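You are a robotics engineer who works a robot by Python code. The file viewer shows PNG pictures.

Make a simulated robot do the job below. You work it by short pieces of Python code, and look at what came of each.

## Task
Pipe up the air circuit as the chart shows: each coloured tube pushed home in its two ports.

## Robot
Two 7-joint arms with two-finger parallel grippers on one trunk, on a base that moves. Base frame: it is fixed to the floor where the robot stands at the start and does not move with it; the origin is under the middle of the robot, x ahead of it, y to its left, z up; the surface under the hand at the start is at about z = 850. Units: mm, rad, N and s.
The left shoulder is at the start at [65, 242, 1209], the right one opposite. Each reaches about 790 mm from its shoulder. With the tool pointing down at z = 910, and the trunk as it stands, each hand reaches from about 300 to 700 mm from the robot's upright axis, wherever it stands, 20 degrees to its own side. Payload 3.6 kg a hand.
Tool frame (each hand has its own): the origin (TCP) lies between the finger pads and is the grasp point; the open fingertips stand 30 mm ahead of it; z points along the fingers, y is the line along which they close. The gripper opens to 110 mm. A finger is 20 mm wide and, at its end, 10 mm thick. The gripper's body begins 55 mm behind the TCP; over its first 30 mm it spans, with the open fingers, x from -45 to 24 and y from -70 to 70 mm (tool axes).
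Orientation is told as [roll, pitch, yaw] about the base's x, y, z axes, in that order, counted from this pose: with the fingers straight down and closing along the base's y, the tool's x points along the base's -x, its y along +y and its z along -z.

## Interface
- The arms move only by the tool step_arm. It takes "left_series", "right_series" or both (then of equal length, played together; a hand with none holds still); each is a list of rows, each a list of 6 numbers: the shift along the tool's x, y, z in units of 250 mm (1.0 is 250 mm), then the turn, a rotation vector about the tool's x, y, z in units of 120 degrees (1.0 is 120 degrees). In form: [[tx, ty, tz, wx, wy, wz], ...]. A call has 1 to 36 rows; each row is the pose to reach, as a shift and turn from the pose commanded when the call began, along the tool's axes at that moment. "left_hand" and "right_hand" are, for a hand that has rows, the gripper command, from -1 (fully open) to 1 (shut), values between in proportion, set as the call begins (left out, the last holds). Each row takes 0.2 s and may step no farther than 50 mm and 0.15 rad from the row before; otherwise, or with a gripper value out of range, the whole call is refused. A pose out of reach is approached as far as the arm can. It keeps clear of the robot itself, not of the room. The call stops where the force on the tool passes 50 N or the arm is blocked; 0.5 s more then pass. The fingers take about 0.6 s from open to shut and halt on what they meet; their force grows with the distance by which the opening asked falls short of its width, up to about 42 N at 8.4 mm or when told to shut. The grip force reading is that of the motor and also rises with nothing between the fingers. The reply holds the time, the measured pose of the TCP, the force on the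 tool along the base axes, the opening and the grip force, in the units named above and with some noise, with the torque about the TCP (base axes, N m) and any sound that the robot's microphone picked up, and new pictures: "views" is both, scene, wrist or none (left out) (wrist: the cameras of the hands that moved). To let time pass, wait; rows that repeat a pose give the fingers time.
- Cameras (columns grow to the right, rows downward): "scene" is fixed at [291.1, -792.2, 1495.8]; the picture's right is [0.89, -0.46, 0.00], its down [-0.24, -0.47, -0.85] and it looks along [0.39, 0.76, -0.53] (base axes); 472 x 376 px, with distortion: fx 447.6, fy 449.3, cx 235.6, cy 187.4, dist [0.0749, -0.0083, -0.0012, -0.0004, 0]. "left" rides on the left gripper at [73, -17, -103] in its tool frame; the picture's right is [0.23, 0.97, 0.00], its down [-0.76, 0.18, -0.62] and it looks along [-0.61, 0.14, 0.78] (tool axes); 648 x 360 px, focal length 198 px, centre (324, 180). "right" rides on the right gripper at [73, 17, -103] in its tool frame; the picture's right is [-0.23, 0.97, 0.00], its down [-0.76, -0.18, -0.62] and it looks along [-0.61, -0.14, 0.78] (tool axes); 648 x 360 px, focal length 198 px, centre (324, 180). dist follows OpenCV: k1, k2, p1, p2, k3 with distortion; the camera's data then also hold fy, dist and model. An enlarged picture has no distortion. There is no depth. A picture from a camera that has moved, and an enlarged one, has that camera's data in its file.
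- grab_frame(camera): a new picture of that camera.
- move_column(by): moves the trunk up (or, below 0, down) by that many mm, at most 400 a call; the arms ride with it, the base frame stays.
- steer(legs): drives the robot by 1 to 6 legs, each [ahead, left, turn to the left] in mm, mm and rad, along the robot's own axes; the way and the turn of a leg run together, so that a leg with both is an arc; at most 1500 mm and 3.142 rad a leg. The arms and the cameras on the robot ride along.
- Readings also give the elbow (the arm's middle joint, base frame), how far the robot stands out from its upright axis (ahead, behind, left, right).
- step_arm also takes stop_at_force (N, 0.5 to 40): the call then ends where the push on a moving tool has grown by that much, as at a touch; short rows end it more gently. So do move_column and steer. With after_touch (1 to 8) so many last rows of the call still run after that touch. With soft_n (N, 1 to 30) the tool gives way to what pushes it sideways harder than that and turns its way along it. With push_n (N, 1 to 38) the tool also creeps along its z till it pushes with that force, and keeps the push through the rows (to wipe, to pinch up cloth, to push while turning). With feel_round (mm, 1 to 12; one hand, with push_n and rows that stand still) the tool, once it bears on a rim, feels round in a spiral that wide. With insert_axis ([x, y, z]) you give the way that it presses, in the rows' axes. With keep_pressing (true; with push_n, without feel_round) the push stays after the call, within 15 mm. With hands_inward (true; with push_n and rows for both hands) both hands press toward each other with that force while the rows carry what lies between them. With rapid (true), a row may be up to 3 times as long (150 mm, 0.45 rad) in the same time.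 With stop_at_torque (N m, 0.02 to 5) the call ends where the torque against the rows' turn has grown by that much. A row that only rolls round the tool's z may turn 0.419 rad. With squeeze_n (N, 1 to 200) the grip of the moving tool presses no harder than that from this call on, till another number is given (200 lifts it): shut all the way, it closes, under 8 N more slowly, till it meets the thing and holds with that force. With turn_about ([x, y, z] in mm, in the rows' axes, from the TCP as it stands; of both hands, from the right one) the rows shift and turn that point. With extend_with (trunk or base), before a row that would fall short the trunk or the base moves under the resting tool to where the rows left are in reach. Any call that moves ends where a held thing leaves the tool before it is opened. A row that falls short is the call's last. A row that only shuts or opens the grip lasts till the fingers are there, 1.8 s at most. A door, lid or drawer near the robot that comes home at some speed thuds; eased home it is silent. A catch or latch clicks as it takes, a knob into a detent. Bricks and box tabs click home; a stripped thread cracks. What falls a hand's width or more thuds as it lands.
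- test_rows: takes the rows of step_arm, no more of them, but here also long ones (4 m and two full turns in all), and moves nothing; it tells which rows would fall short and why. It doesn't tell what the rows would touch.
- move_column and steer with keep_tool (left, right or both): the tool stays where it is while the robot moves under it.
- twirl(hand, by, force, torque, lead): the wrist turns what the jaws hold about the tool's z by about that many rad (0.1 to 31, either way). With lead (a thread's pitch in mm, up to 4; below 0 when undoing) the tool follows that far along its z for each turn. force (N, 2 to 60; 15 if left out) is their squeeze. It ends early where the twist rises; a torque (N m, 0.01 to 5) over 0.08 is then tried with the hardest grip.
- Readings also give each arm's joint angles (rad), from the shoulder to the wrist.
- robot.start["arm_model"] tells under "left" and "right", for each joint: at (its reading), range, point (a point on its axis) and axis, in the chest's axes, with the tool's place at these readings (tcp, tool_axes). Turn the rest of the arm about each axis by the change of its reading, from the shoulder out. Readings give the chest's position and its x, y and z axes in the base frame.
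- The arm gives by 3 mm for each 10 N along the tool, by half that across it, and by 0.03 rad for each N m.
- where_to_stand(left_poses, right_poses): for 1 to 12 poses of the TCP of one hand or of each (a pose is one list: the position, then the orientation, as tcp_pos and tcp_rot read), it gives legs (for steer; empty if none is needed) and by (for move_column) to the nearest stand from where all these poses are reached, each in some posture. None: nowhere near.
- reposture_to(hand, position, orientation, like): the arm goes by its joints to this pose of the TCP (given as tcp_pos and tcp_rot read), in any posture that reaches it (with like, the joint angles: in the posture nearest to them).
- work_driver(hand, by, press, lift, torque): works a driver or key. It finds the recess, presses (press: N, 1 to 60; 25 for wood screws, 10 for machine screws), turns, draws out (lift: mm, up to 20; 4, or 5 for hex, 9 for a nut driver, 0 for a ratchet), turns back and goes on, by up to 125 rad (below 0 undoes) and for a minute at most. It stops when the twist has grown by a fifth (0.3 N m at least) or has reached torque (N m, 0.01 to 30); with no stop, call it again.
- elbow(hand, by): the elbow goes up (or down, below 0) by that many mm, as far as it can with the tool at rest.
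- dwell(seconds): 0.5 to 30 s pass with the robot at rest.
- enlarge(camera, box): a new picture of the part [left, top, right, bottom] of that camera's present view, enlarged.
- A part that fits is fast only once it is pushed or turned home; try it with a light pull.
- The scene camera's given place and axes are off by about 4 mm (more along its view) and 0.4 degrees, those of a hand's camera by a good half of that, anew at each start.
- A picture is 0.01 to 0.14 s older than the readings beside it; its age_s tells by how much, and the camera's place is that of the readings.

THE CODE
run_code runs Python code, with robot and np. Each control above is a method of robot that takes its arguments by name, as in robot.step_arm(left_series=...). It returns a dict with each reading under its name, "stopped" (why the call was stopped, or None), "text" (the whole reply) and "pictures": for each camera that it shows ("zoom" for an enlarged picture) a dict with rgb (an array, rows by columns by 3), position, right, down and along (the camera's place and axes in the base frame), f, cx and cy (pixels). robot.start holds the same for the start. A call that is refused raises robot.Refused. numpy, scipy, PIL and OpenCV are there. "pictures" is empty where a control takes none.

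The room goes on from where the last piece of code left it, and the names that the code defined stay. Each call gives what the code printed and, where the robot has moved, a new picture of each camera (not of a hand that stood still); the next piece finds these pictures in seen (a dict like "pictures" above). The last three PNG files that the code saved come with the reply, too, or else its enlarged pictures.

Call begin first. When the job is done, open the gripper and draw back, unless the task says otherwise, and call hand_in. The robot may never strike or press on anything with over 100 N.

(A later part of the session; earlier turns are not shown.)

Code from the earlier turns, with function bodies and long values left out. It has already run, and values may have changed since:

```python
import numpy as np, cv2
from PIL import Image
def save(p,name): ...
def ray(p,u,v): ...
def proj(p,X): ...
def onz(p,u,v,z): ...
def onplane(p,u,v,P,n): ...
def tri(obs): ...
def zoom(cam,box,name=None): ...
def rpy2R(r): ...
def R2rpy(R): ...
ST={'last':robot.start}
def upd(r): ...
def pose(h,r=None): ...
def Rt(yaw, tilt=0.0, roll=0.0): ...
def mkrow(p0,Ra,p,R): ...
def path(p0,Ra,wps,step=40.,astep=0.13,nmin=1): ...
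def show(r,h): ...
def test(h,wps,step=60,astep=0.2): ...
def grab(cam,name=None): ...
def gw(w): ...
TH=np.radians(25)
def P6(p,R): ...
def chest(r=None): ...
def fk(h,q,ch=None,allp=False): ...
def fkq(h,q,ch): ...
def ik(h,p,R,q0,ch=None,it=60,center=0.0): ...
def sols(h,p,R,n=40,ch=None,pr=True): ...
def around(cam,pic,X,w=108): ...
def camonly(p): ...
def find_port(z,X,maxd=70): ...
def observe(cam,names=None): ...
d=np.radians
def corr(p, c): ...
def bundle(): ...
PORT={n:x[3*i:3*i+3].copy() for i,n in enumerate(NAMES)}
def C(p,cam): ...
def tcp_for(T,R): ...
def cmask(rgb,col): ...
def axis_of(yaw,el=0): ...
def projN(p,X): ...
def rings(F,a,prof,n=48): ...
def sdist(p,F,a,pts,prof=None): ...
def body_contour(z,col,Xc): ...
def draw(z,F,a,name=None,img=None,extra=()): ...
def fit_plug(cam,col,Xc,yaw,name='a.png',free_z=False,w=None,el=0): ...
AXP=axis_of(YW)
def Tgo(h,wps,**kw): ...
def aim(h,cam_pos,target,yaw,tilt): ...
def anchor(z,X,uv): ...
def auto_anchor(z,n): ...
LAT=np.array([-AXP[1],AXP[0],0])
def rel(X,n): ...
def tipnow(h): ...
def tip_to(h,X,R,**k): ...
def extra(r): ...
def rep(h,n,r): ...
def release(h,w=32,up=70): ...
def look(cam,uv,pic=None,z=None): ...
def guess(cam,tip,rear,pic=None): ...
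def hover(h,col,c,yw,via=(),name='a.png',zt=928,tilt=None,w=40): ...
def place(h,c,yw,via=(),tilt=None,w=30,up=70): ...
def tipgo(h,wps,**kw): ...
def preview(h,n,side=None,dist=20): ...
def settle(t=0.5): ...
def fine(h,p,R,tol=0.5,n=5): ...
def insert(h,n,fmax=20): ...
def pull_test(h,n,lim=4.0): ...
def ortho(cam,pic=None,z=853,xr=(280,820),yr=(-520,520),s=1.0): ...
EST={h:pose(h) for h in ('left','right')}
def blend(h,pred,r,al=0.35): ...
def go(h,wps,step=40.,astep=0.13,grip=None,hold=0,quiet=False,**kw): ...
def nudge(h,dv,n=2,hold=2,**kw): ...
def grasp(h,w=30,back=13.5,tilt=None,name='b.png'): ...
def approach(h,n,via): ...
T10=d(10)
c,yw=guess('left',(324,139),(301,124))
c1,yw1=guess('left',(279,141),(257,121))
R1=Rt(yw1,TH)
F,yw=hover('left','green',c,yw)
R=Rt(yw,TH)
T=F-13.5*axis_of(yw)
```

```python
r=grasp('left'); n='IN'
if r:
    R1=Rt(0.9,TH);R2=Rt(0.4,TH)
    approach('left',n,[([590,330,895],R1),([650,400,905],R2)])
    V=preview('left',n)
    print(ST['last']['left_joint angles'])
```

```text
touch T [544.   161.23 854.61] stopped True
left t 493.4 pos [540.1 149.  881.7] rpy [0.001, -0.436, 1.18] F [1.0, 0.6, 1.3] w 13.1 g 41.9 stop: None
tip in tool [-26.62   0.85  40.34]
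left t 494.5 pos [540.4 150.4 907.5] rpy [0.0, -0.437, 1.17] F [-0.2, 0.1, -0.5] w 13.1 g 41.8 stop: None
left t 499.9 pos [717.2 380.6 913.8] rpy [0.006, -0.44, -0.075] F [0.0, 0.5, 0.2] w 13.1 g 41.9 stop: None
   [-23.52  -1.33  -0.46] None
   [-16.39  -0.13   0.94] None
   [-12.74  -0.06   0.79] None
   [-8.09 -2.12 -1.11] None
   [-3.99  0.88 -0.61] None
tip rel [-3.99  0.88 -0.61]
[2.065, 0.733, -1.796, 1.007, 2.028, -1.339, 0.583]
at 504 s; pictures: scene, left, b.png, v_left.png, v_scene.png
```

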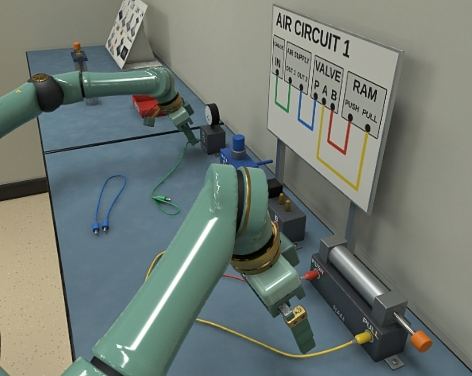

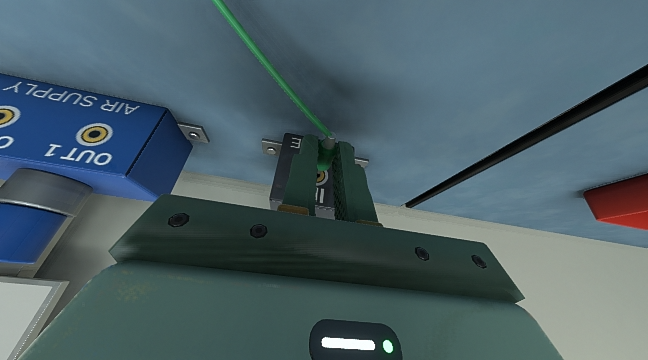

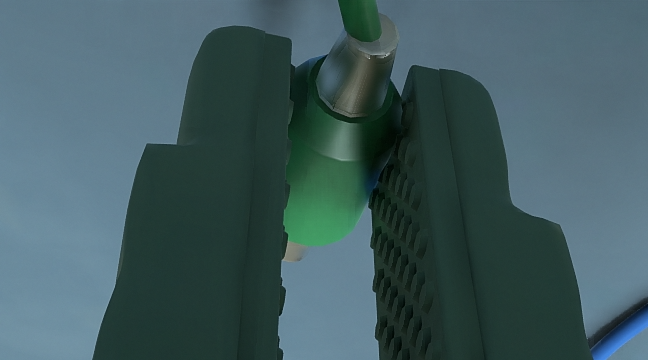

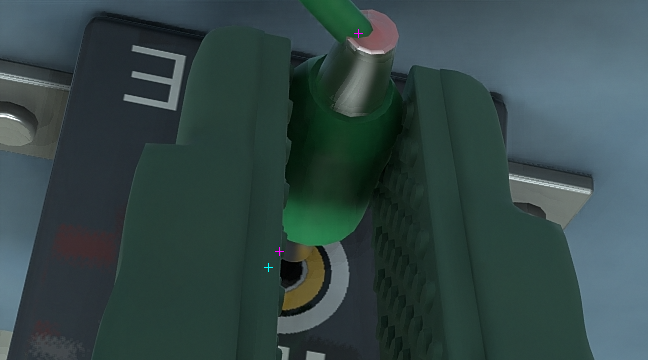

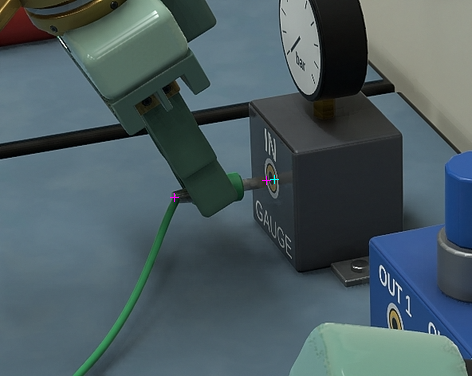

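```python
r=nudge('left',0.3*LAT+[0,0,0.5],n=1)
ok=insert('left',n)
zoom('left',[270,130,378,190],'a.png')
if ok:
    pull_test('left',n); release('left')
    r=go('left',[([500,170,1060],Rt(0.0,d(0)))],hold=5,grip=-1)
    ps=C(grab('scene'),'scene'); zoom('scene',around('scene',ps,PORT[n]-20*AXP,79),'b.png')
    Image.fromarray(ortho('left')).save('c.png')
```

```text
tip [-2.16  1.73 -0.58] F [ 0.02 -0.3   0.  ] rot [-0.006, -0.434, -0.069] w 13.1 []
tip [-0.59  1.45 -0.96] F [-0.65  0.76 -1.1 ] rot [-0.006, -0.432, -0.069] w 13.1 []
tip [-0.42  1.77 -0.72] F [-6.19 -0.33 -0.5 ] rot [-0.005, -0.428, -0.07] w 13.1 []
tip [ 0.15  0.71 -0.18] F [-11.54  -1.21  -0.7 ] rot [-0.005, -0.424, -0.07] w 13.1 []
ON THE RIM
at 509 s; pictures: scene, left, a.png
```

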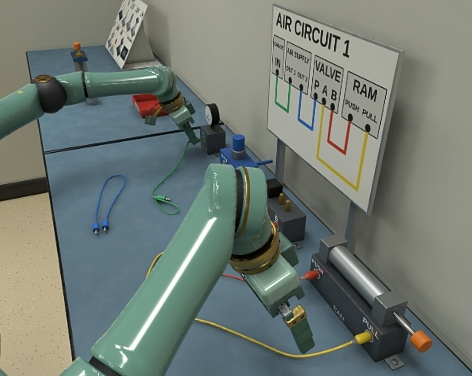

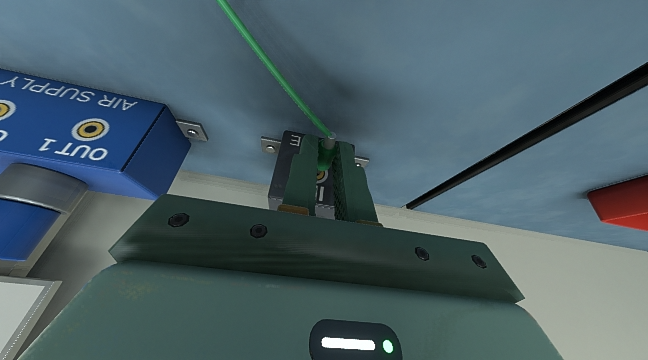

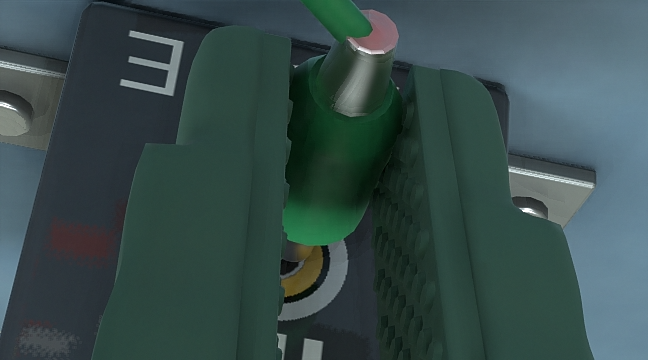

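```python
r=nudge('left',-5*AXP,n=2); rep('left',n,r)
r=nudge('left',-0.5*LAT+[0,0,2.0],n=1,hold=3); rep('left',n,r)
zoom('left',[270,130,378,190],'a.png')
ps=C(grab('scene'),'scene'); zoom('scene',around('scene',ps,PORT[n]-10*AXP,60),'b.png');
```

```text
tip [-1.95  1.99  0.16] F [-0.58 -0.34 -0.2 ] rot [-0.004, -0.435, -0.07] w 13.1 []
tip [-2.14  1.77  1.96] F [-0.33  0.38 -0.2 ] rot [-0.004, -0.435, -0.07] w 13.1 []
at 511 s; pictures: scene, a.png, b.png
```

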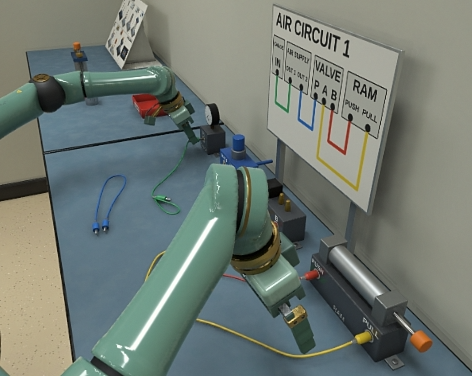

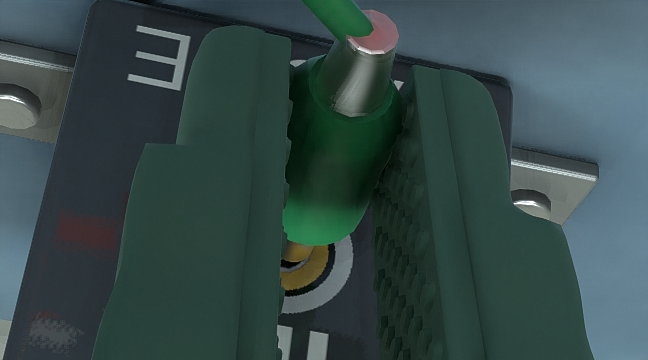

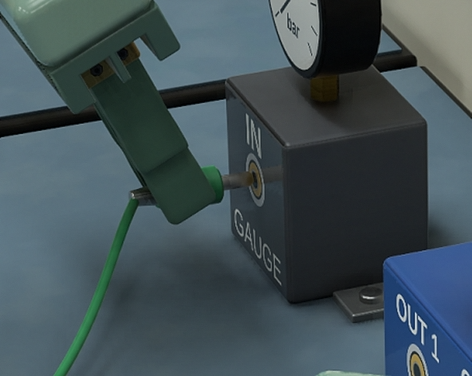

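```python
ok=insert('left',n)
zoom('left',[270,130,378,190],'a.png')
if ok:
    pull_test('left',n); release('left')
    r=go('left',[([500,170,1060],Rt(0.0,d(0)))],hold=5,grip=-1)
    ps=C(grab('scene'),'scene'); zoom('scene',around('scene',ps,PORT[n]-20*AXP,79),'b.png')
    Image.fromarray(ortho('left')).save('c.png')
```

```text
tip [-0.85  0.56  2.26] F [-0.2  -0.01  0.5 ] rot [-0.004, -0.435, -0.07] w 13.1 []
tip [1.01 0.56 1.36] F [-0.12 -1.21 -0.9 ] rot [-0.009, -0.43, -0.071] w 13.1 []
tip [ 2.06 -1.57  2.26] F [-2.25 -2.26 -0.7 ] rot [-0.009, -0.43, -0.071] w 13.1 []
tip [ 3.52 -0.22  1.48] F [-5.05 -2.26 -1.2 ] rot [-0.009, -0.428, -0.07] w 13.1 []
tip [ 5.53 -1.69  0.88] F [-3.63 -1.16 -1.2 ] rot [-0.009, -0.428, -0.07] w 13.1 []
tip [ 6.25 -0.89  0.64] F [-4.88 -1.95 -0.9 ] rot [-0.007, -0.427, -0.071] w 13.1 []
tip [ 7.36 -1.27  1.1 ] F [-7.34 -2.52 -1.6 ] rot [-0.005, -0.426, -0.072] w 13.1 []
tip [7.67 0.13 2.2 ] F [-10.54  -1.24  -0.9 ] rot [-0.005, -0.426, -0.07] w 13.1 []
tip [10.69 -0.24  2.  ] F [-9.19 -1.85  0.7 ] rot [-0.005, -0.426, -0.072] w 13.1 []
tip [13.32 -1.04  1.96] F [-10.48  -3.54  -1.6 ] rot [-0.005, -0.425, -0.074] w 13.1 ['heard: snap']
tip [13.5  -0.91  1.86] F [-12.23  -1.36  -1.5 ] rot [-0.003, -0.42, -0.071] w 13.1 []
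tip [13.56 -1.05  1.82] F [-18.14  -2.88  -1.8 ] rot [-0.006, -0.419, -0.074] w 13.1 []
tip [13.57 -0.9   1.85] F [-24.89  -2.45  -0.5 ] rot [-0.003, -0.415, -0.071] w 13.1 []
snap heard: True
pull test: depth before 13.6
tip [12.74 -0.26  0.72] F [4.47 0.61 1.2 ] rot [-0.004, -0.439, -0.069] w 13.1 []
left t 534.2 pos [757.7 376.2 913.9] rpy [-0.004, -0.436, -0.068] F [0.6, -0.1, -0.2] w 32.2 g 0.0 stop: None
left t 537.7 pos [728.9 378.4 977.1] rpy [-0.004, -0.436, -0.068] F [-0.2, 0.8, 0.6] w 32.2 g 0.0 stop: None
left t 540.5 pos [ 501.4  169.5 1058.5] rpy [0.004, 0.0, 0.0] F [-0.4, -0.5, -0.4] w 109.4 g 0.0 stop: None
at 541 s; pictures: scene, left, a.png, b.png, c.png
```

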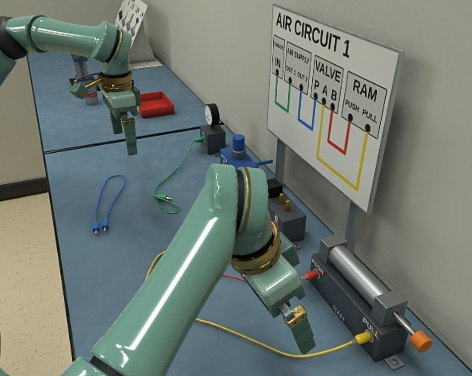

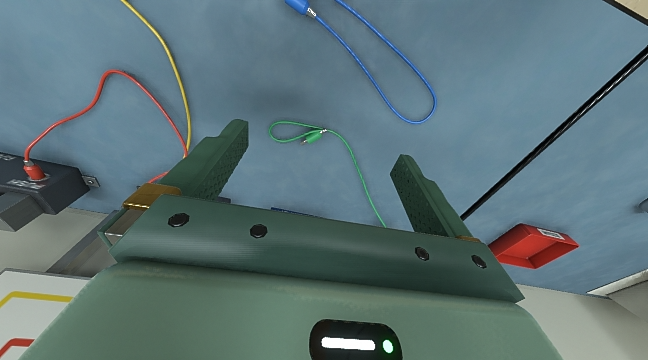

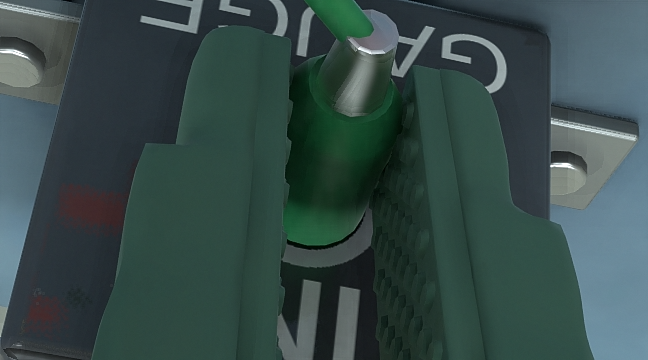

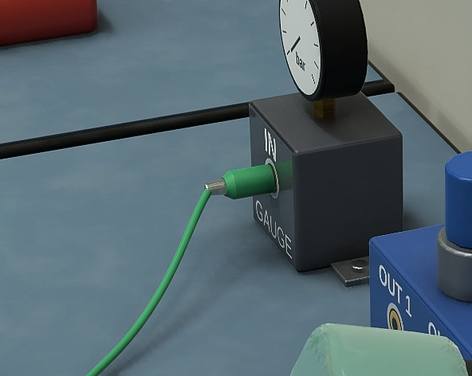

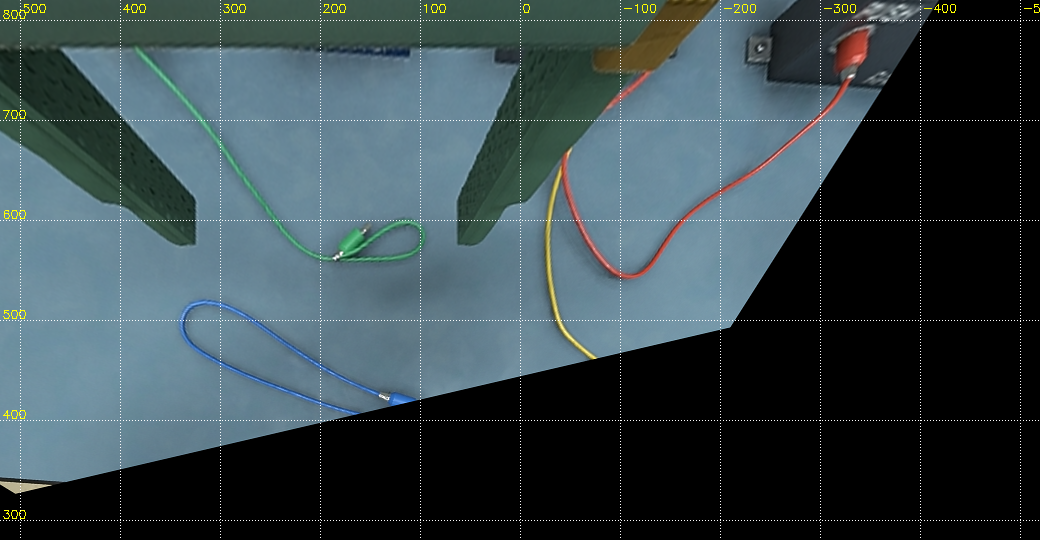

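```python
c,yw=guess('left',(303,142),(326,130))
F,yw=hover('left','green',c,yw)
zoom('left',[270,20,400,130],'b.png');
```

```text
guess [575.59 170.41 856.5 ] yaw -0.83 len 44
left t 543.1 pos [567.  178.7 955.7] rpy [0.008, -0.44, -0.831] F [0.4, 0.0, 0.0] w 40.4 g 0.1 stop: None
[2.108, 0.894, -1.595, 1.913, 2.094, -1.475, 0.634] []
green front [588.9  161.16 856.5 ] yaw -0.761 rms 1.36
at 543 s; pictures: scene, left, a.png, b.png
```

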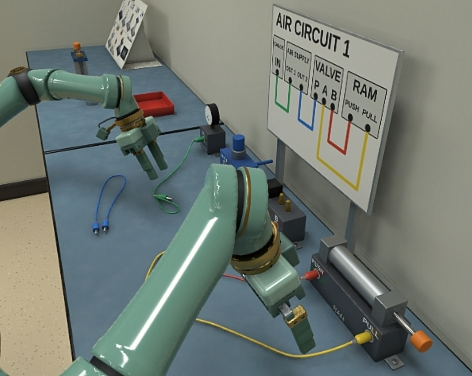

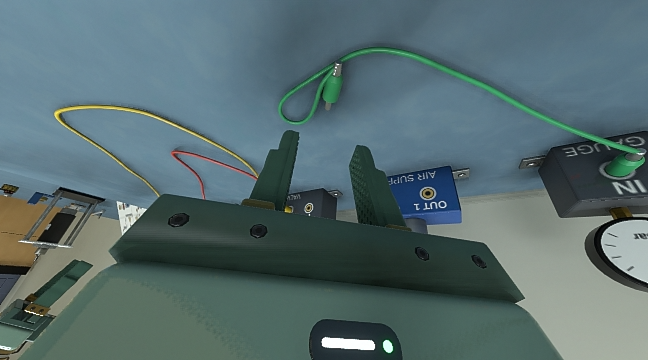

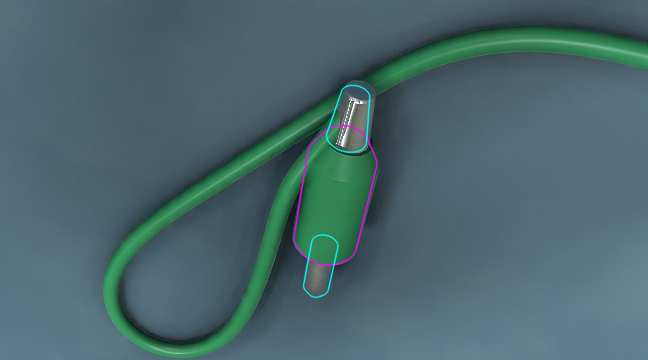

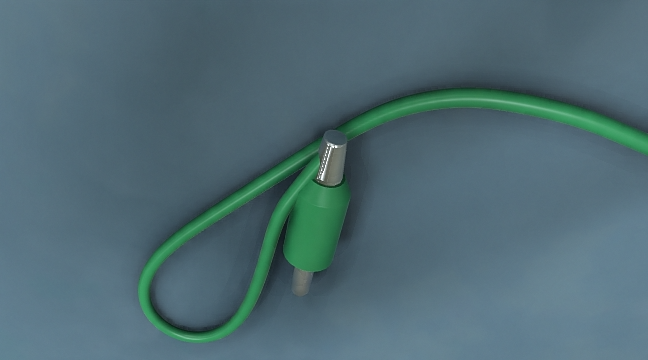

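```python
h='left'; yw=-0.79; a=axis_of(yw); R=Rt(yw,0); T=F+0*a
for z_ in (900,880,868,861):
    T[2]=z_; r=Tgo(h,[(T,R)],grip=gw(22),hold=2,step=20,quiet=True)
zoom(h,[260,105,390,190],'a.png')
T[2]=846; r=go(h,[(tcp_for(T,R),R)],step=1.5,stop_at_force=2.5,quiet=True)
p,Rm=pose(h); Tm=p+30*Rm[:,2]; print('touch T',Tm,bool(r['stopped']))
T[2]=Tm[2]; EST[h]=(tcp_for(T,R),R)
zoom(h,[260,105,390,190],'b.png');
```

```text
touch T [588.52 162.08 853.6 ] True
at 549 s; pictures: scene, left, a.png, b.png
```

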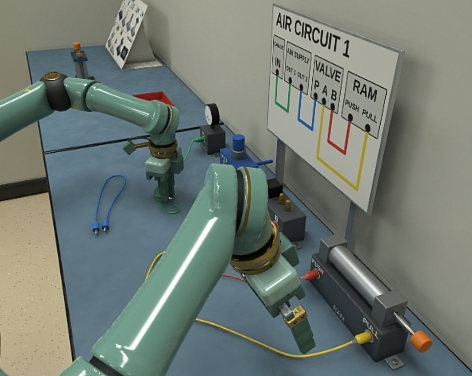

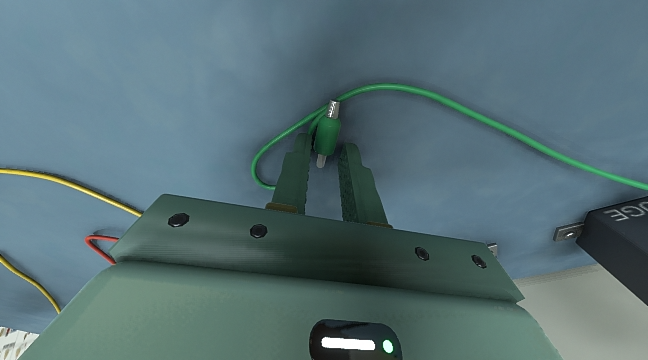

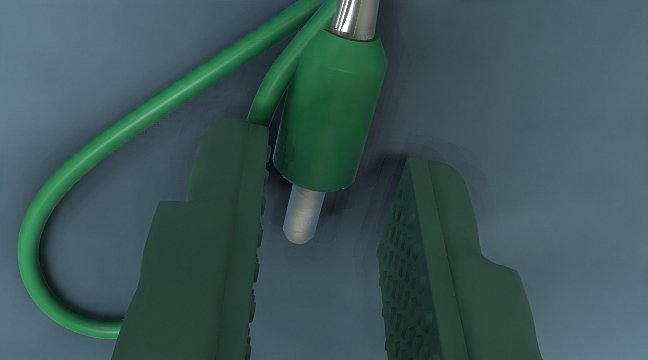

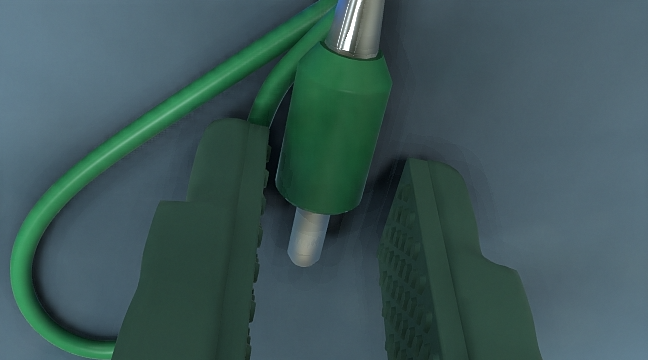

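```python
r=nudge(h,[0,0,1.0],n=1,hold=2); show(r,h)
r=nudge(h,np.zeros(3),n=1,hold=3,left_hand=1); show(r,h)
zoom(h,[260,95,390,180],'a.png')
r=nudge(h,[0,0,25],n=3,hold=2); show(r,h)
zoom(h,[260,95,390,180],'b.png');
```

```text
left t 549.4 pos [589.  161.2 884.2] rpy [0.0, -0.001, -0.791] F [1.1, 0.3, -0.5] w 22.3 g 0.1 stop: None
left t 550.6 pos [588.7 161.6 884.6] rpy [0.0, -0.001, -0.791] F [0.5, 0.4, 0.4] w 13.4 g 41.3 stop: None
left t 551.7 pos [590.9 161.5 909.5] rpy [0.0, -0.001, -0.791] F [0.9, -0.4, -0.3] w 13.4 g 41.9 stop: None
at 552 s; pictures: scene, left, a.png, b.png
```

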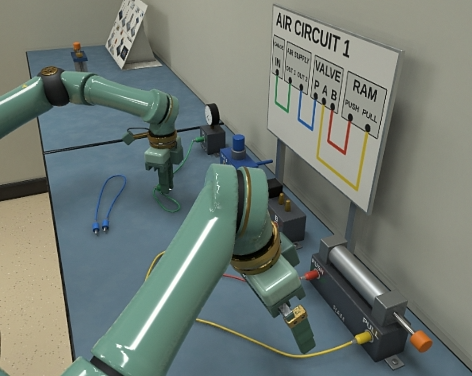

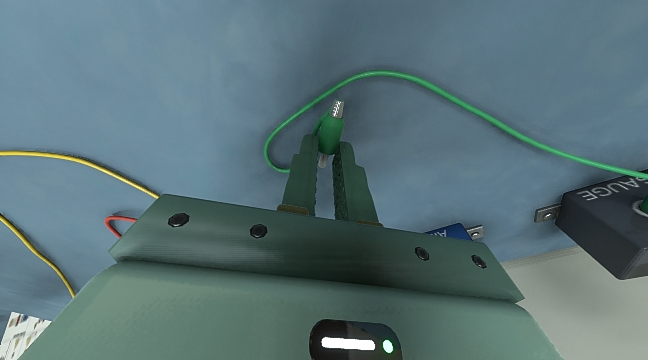

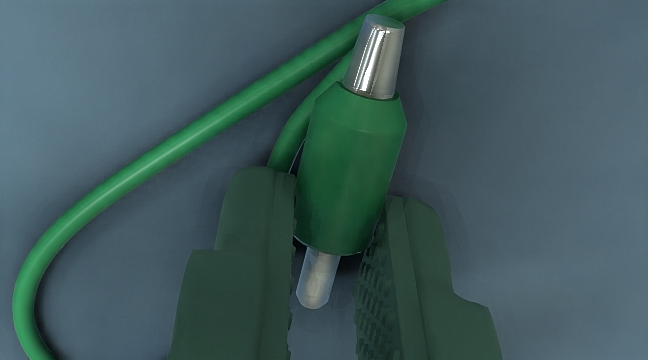

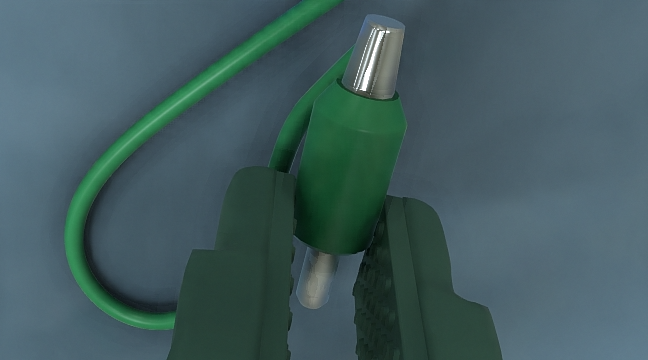

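```python
r=place('left',[680,225],0.45,tilt=0.,via=[([600,160,930],Rt(-0.4,0)),([680,215,925],Rt(0.45,0))])
F,yw=hover('left','green',np.array([680,225])-13*axis_of(0.45)[:2],0.45)
```

```text
left t 556.6 pos [679.8 225.7 892.9] rpy [0.004, -0.001, 0.447] F [0.5, -0.2, -0.2] w 13.4 g 41.8 stop: None
down T [679.03 224.83 855.4 ]
left t 562.6 pos [679.4 225.  955. ] rpy [0.001, 0.009, 0.457] F [-0.2, 0.4, 0.0] w 30.5 g 0.0 stop: None
left t 564.3 pos [656.7 214.  954.1] rpy [-0.007, -0.436, 0.45] F [0.4, -0.2, -0.2] w 40.5 g 0.1 stop: None
[2.365, 0.553, -2.018, 1.559, 2.021, -1.574, 1.881] []
green front [675.92 224.77 856.5 ] yaw 0.450 rms 0.20
at 564 s; pictures: scene, left, a.png
```

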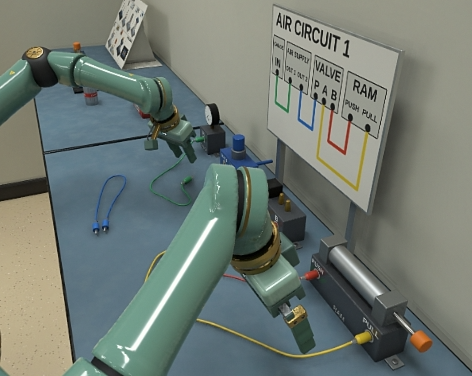

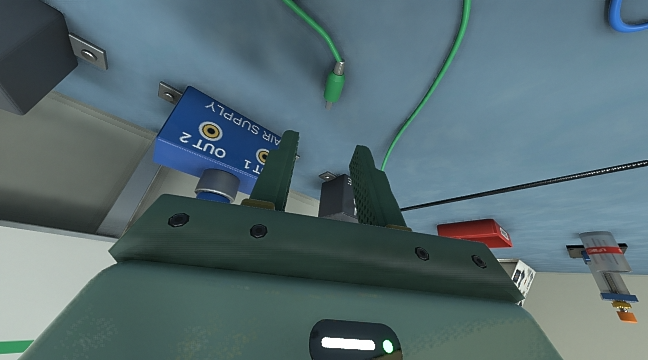

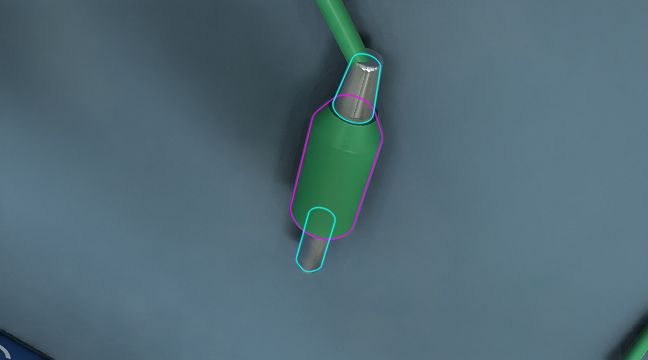

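```python
r=grasp('left'); n='OUT1'
if r:
    approach('left',n,[([705,212,905],Rt(0.1,TH))])
    V=preview('left',n)
```

```text
touch T [664.25 218.57 853.96] stopped True
left t 572.1 pos [653.  214.3 882.9] rpy [-0.003, -0.432, 0.449] F [0.2, -0.3, -0.2] w 13.6 g 42.1 stop: None
tip in tool [-25.48  -0.12  40.17]
left t 573.2 pos [652.1 215.2 906.7] rpy [0.0, -0.432, 0.449] F [-0.2, 1.1, -0.8] w 13.6 g 42.2 stop: None
left t 575.7 pos [704.8 210.5 914.3] rpy [0.001, -0.442, -0.064] F [0.6, 1.2, 0.2] w 13.6 g 42.0 stop: None
   [-22.41   1.23  -0.66] None
   [-17.87  -1.4    0.66] None
   [-11.58   0.41  -1.24] None
   [-7.49  0.73 -0.34] None
   [-5.38 -1.14  0.2 ] None
tip rel [-5.38 -1.14  0.2 ]
at 580 s; pictures: scene, left, b.png, v_left.png, v_scene.png
```

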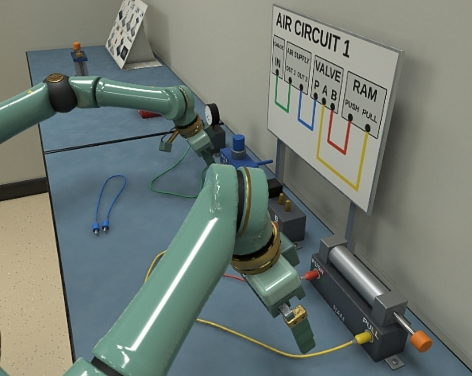

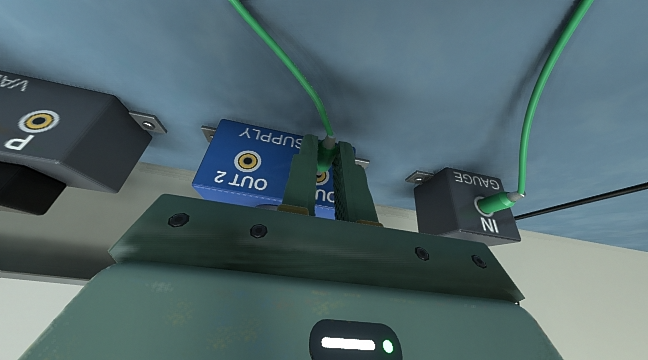

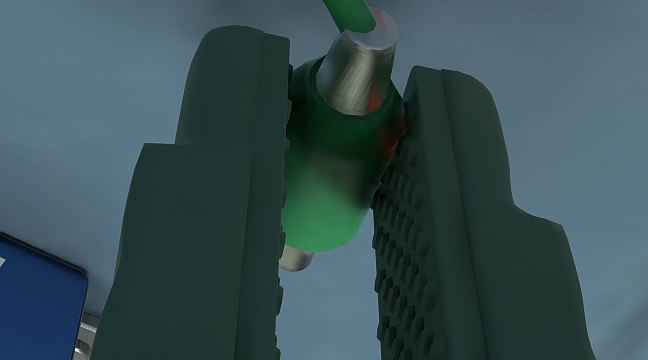

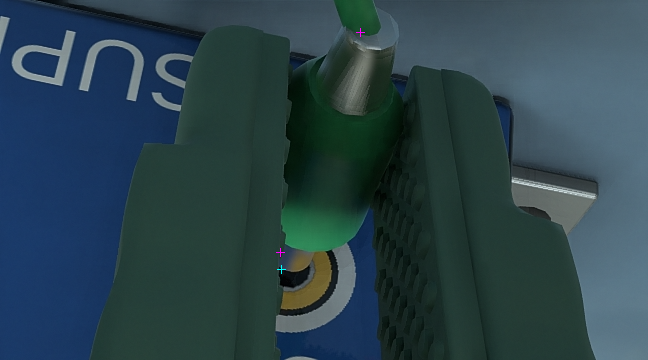

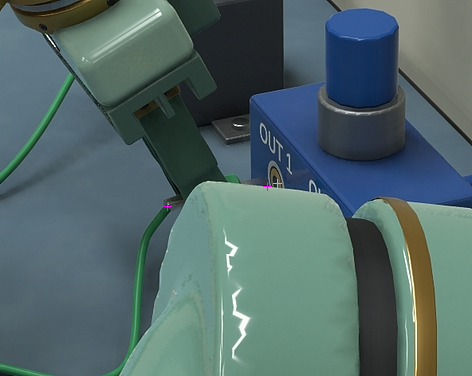

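```python
r=nudge('left',1.0*LAT+[0,0,0.2],n=1)
ok=insert('left',n)
zoom('left',[270,130,378,190],'a.png')
if ok:
    pull_test('left',n); release('left')
    r=go('right',[([480,-560,1080],Rt(0,d(20)))],hold=1)
    r=go('left',[([420,170,1060],Rt(-0.5,d(0)))],hold=5,grip=-1)
    ps=C(grab('scene'),'scene'); zoom('scene',around('scene',ps,PORT[n]-20*AXP,79),'b.png')
    Image.fromarray(ortho('left')).save('c.png')
```

```text
tip [-4.08  0.28 -1.2 ] F [-0.55  0.76  0.  ] rot [-0.01, -0.435, -0.068] w 13.5 []
tip [-1.24 -0.23  1.1 ] F [-0.45 -0.73 -0.1 ] rot [-0.01, -0.435, -0.068] w 13.5 []
tip [ 0.05  1.32 -0.26] F [-1.56 -0.61 -0.4 ] rot [-0.009, -0.431, -0.068] w 13.5 []
tip [ 2.17  0.32 -0.54] F [-0.44 -0.93 -2.3 ] rot [-0.01, -0.429, -0.068] w 13.5 []
tip [ 4.32 -0.23 -1.34] F [-3.23 -1.13 -1.8 ] rot [-0.01, -0.429, -0.068] w 13.5 []
tip [ 4.84 -1.91 -1.74] F [-5.42 -1.28 -1.7 ] rot [-0.008, -0.429, -0.068] w 13.5 []
tip [ 7.63 -0.64 -0.89] F [-3.62 -2.66 -1.  ] rot [-0.01, -0.428, -0.069] w 13.5 []
tip [ 7.91 -0.59  0.87] F [-6.72 -1.37 -1.4 ] rot [-0.008, -0.427, -0.068] w 13.5 []
tip [ 9.96 -0.59 -0.41] F [-8.73 -1.31 -1.3 ] rot [-0.011, -0.425, -0.066] w 13.5 []
tip [ 9.59 -1.38  0.59] F [-12.01  -0.24  -2.  ] rot [-0.003, -0.42, -0.071] w 13.5 []
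tip [11.55 -0.55 -0.65] F [-9.95  0.4  -1.  ] rot [0.0, -0.424, -0.069] w 13.5 []
tip [12.89 -1.06 -0.85] F [-10.83   0.04  -1.3 ] rot [0.0, -0.424, -0.069] w 13.5 ['heard: snap']
tip [13.01 -1.19 -0.87] F [-13.44  -1.34  -1.3 ] rot [-0.003, -0.421, -0.072] w 13.5 []
tip [13.   -1.22 -0.83] F [-20.68  -0.95  -0.4 ] rot [-0.001, -0.417, -0.075] w 13.5 []
snap heard: True
pull test: depth before 13.0
tip [12.92 -1.14 -0.72] F [ 5.49 -1.12  1.1 ] rot [-0.002, -0.437, -0.071] w 13.5 []
left t 602.9 pos [746.  205.3 913.6] rpy [-0.002, -0.436, -0.071] F [0.2, -0.2, 0.4] w 32.2 g 0.1 stop: None
left t 606.1 pos [718.1 208.5 977.2] rpy [-0.002, -0.436, -0.071] F [0.1, 0.0, 0.8] w 32.2 g 0.0 stop: None
right t 607.5 pos [ 481.2 -561.7 1081.6] rpy [-0.001, -0.35, 0.005] F [0.8, -0.1, 0.9] w 110.0 g 0.0 stop: None
  ! ['left hand out of reach, approached as far as the arm can: row 8 (row 8: joint 5 at its end (1 is at the shoulder); short by 11.0 mm and 0.035 rad)']
left t 609.6 pos [ 432.1  171.9 1057.3] rpy [-0.001, -0.023, -0.481] F [0.0, 0.4, 0.4] w 109.9 g 0.1 stop: None
at 610 s; pictures: scene, right, left, a.png, b.png, c.png
```

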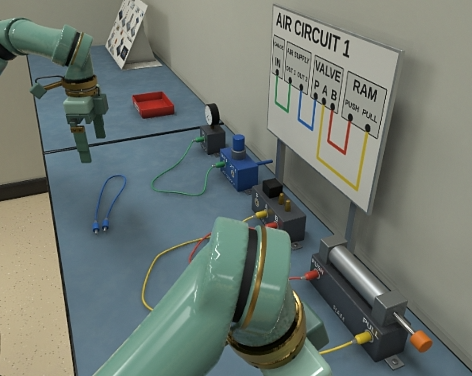

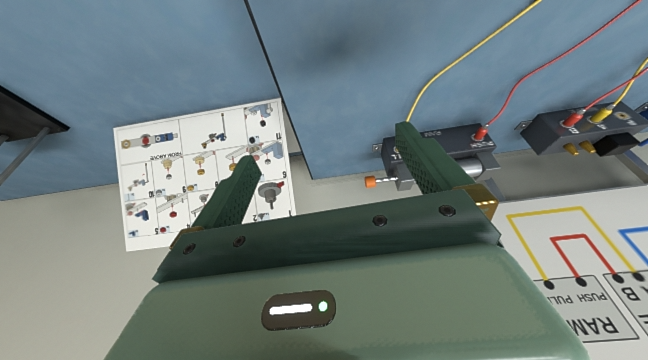

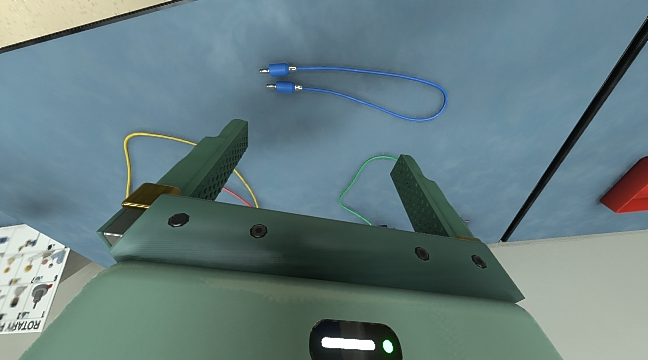

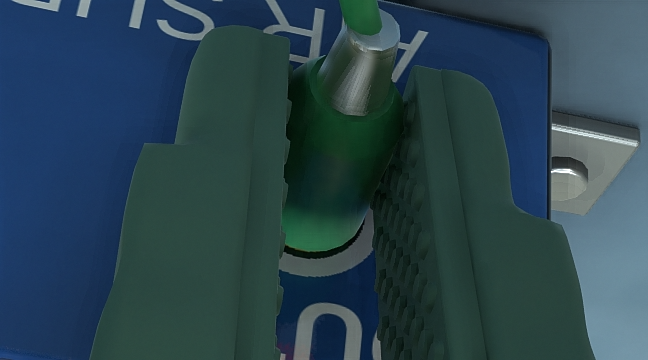

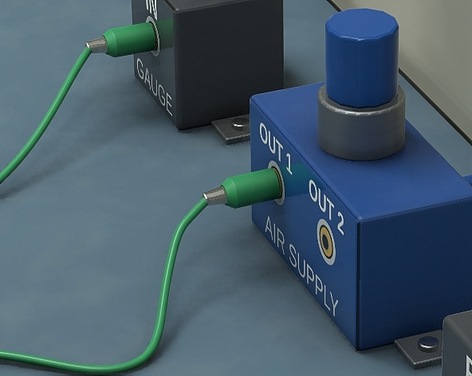

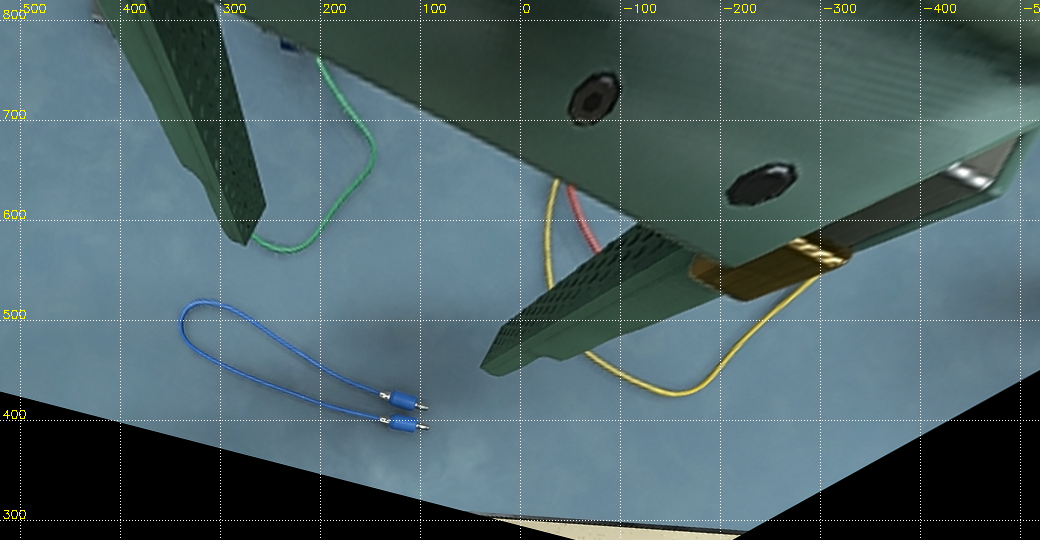

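```python
c,yw=guess('left',(266,85),(302,88)); cb,ywb=guess('left',(260,70),(296,68))
F,yw=hover('left','blue',c,yw,via=[([450,140,990],Rt(-1.1,d(15)))])
Fb,ywb,_,_=fit_plug('left','blue',cb,ywb,'b.png')
a=axis_of(yw); l=np.array([-a[1],a[0],0]); ab=axis_of(ywb)
for s_ in (0,22): D=Fb-s_*ab-F; print('other plug: along %.1f lateral %.1f'%(D@a,D@l))
```

```text
guess [418.48 117.59 856.5 ] yaw -1.90 len 50
guess [396.07 117.81 856.5 ] yaw -1.77 len 48
left t 613.0 pos [422.6 130.7 953.5] rpy [-0.002, -0.435, -1.896] F [0.4, -0.2, -0.1] w 40.0 g 0.0 stop: None
[1.927, 0.897, -1.349, 2.161, 2.517, -1.696, -0.089] []
blue front [417.29 105.99 856.5 ] yaw -1.876 rms 0.21
blue front [396.55 105.14 856.5 ] yaw -1.753 rms 0.21
other plug: along 7.0 lateral -19.5
other plug: along -14.8 lateral -22.2
at 613 s; pictures: scene, left, a.png, b.png
```

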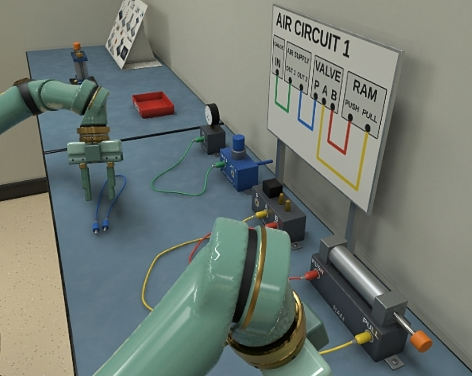

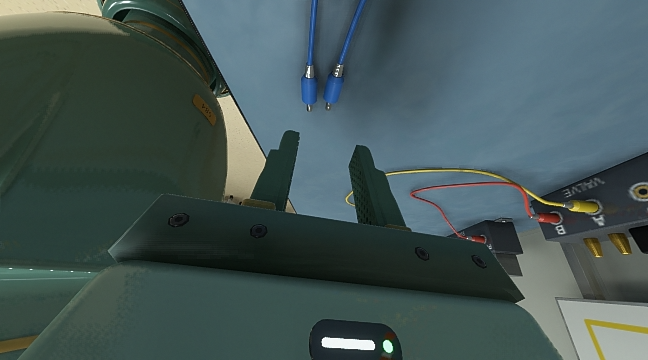

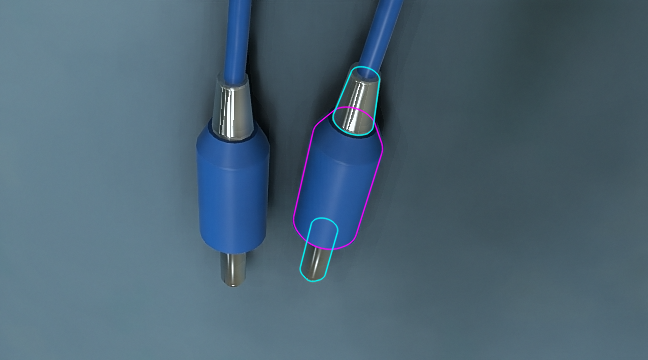

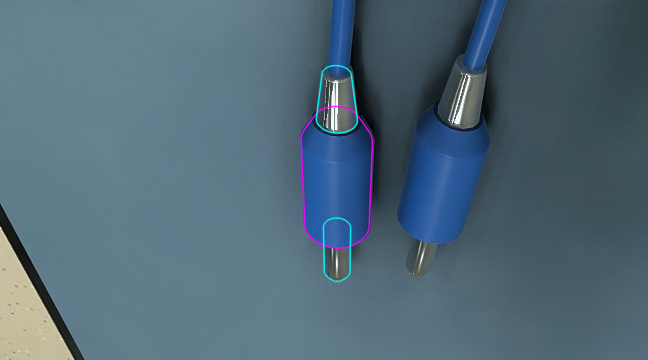

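```python
h='left'; R=Rt(yw,T10); T=F-36*a
for z_ in (900,880,868):
    T[2]=z_; r=Tgo(h,[(T,R)],grip=gw(15),hold=2,step=20,quiet=True)
zoom(h,[260,105,390,190],'a.png')
T[2]=847; r=go(h,[(tcp_for(T,R),R)],step=1.5,stop_at_force=2.5,quiet=True)
p,Rm=pose(h); Tm=p+30*Rm[:,2]; print('touch T',Tm,bool(r['stopped']))
T[2]=Tm[2]; EST[h]=(tcp_for(T,R),R)
if Tm[2]<855:
    r=nudge(h,[0,0,0.8],n=1,hold=1)
    r=nudge(h,np.zeros(3),n=1,hold=3,left_hand=gw(3)); show(r,h)
    zoom(h,[260,115,390,200],'b.png')
    r=nudge(h,[0,0,4],n=1,hold=2); r=nudge(h,25*l,n=3,hold=2); show(r,h)
    zoom(h,[260,115,390,200],'c.png')
```

```text
touch T [428.38 140.14 850.87] True
left t 620.6 pos [429.3 146.5 882.9] rpy [-0.001, -0.178, -1.876] F [0.2, -0.5, 0.8] w 6.3 g 36.5 stop: None
left t 622.4 pos [454.3 139.  885.5] rpy [-0.003, -0.178, -1.876] F [0.2, -0.1, 0.3] w 6.3 g 36.5 stop: None
at 622 s; pictures: scene, left, a.png, b.png, c.png
```

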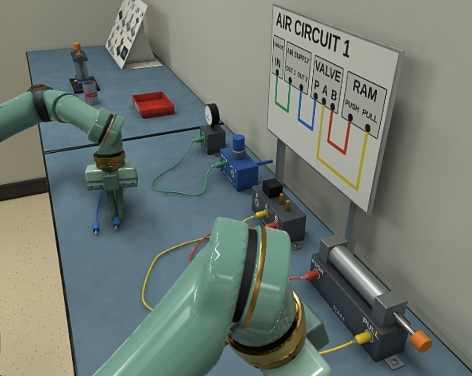

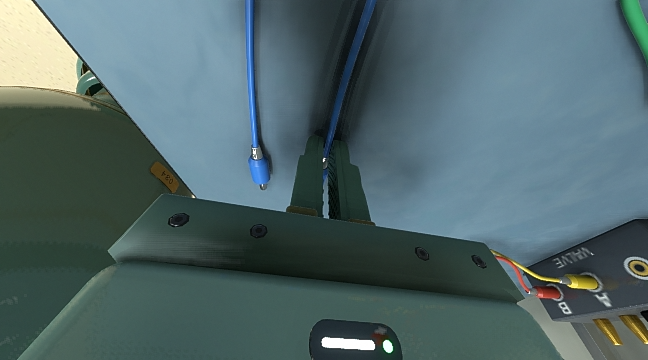

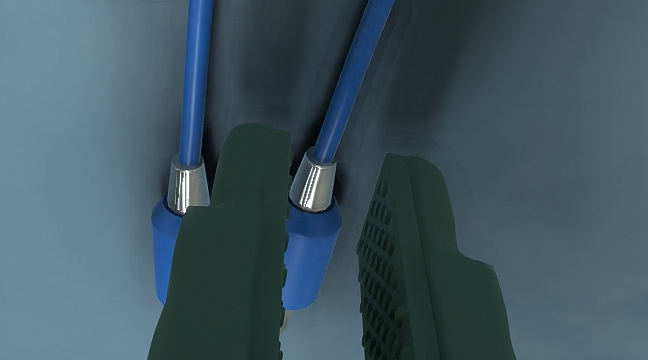

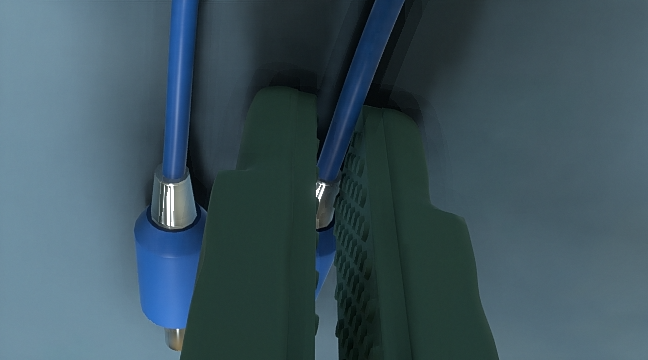

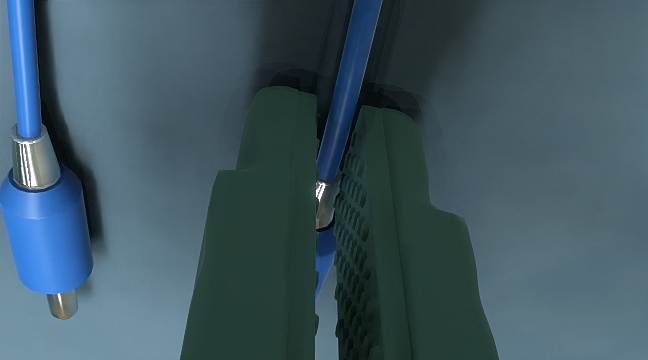

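```python
r=place('left',[515,125],-1.45,tilt=T10,via=[([470,135,870],Rt(-1.7,T10))],w=24)
F,yw=hover('left','blue',np.array([515,125])+23*axis_of(-1.45)[:2],-1.45)
```

```text
left t 624.7 pos [513.6 129.7 893. ] rpy [-0.001, -0.174, -1.448] F [-0.3, 0.3, -0.8] w 6.3 g 36.8 stop: None
down T [513.91 124.04 853.05]
left t 631.0 pos [515.6 130.1 954.1] rpy [-0.001, -0.174, -1.448] F [0.6, -0.4, -0.3] w 24.5 g 0.0 stop: None
left t 632.5 pos [516.1 114.9 954.5] rpy [-0.001, -0.436, -1.456] F [-0.6, -0.2, -0.3] w 40.4 g 0.0 stop: None
[1.937, 0.78, -1.388, 1.918, 2.306, -1.62, 0.182] []
blue front [519.93  88.54 856.5 ] yaw -1.494 rms 0.81
at 633 s; pictures: scene, left, a.png
```

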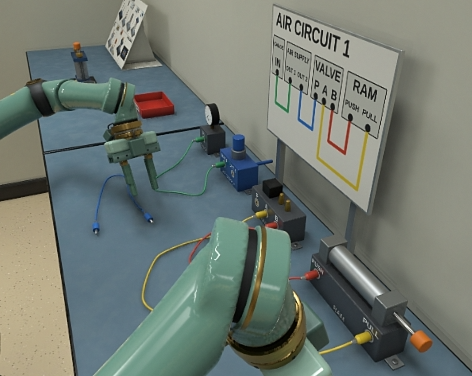

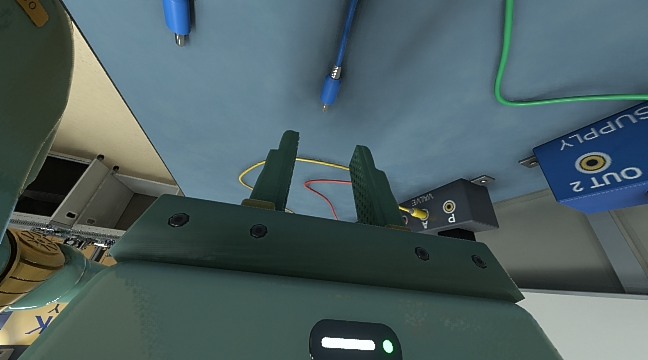

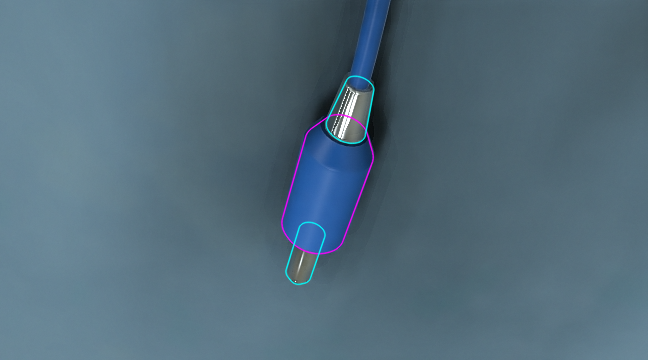

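```python
r=grasp('left'); n='OUT2'
if r:
    approach('left',n,[([560,80,920],Rt(-1.0,TH)),([670,120,925],Rt(-0.3,TH))])
    V=preview('left',n)
```

```text
touch T [518.62 102.5  853.68] stopped True
left t 640.3 pos [517.2 115.  880.8] rpy [-0.003, -0.44, -1.494] F [0.3, -0.7, 0.5] w 13.3 g 42.0 stop: None
tip in tool [-26.66   0.37  39.61]
left t 641.4 pos [518.2 113.7 906.4] rpy [0.002, -0.431, -1.494] F [0.2, -0.4, -0.6] w 13.3 g 41.9 stop: None
left t 646.2 pos [701.5 150.8 915. ] rpy [0.001, -0.44, -0.069] F [-0.3, 0.9, -0.1] w 13.3 g 41.4 stop: None
   [-23.16  -0.41   0.81] None
   [-16.15  -0.05   0.79] None
   [-12.7   -0.61  -0.61] None
   [-8.35  0.29  0.29] None
   [-5.71  0.08  1.63] None
tip rel [-5.71  0.08  1.63]
at 651 s; pictures: scene, left, b.png, v_left.png, v_scene.png
```

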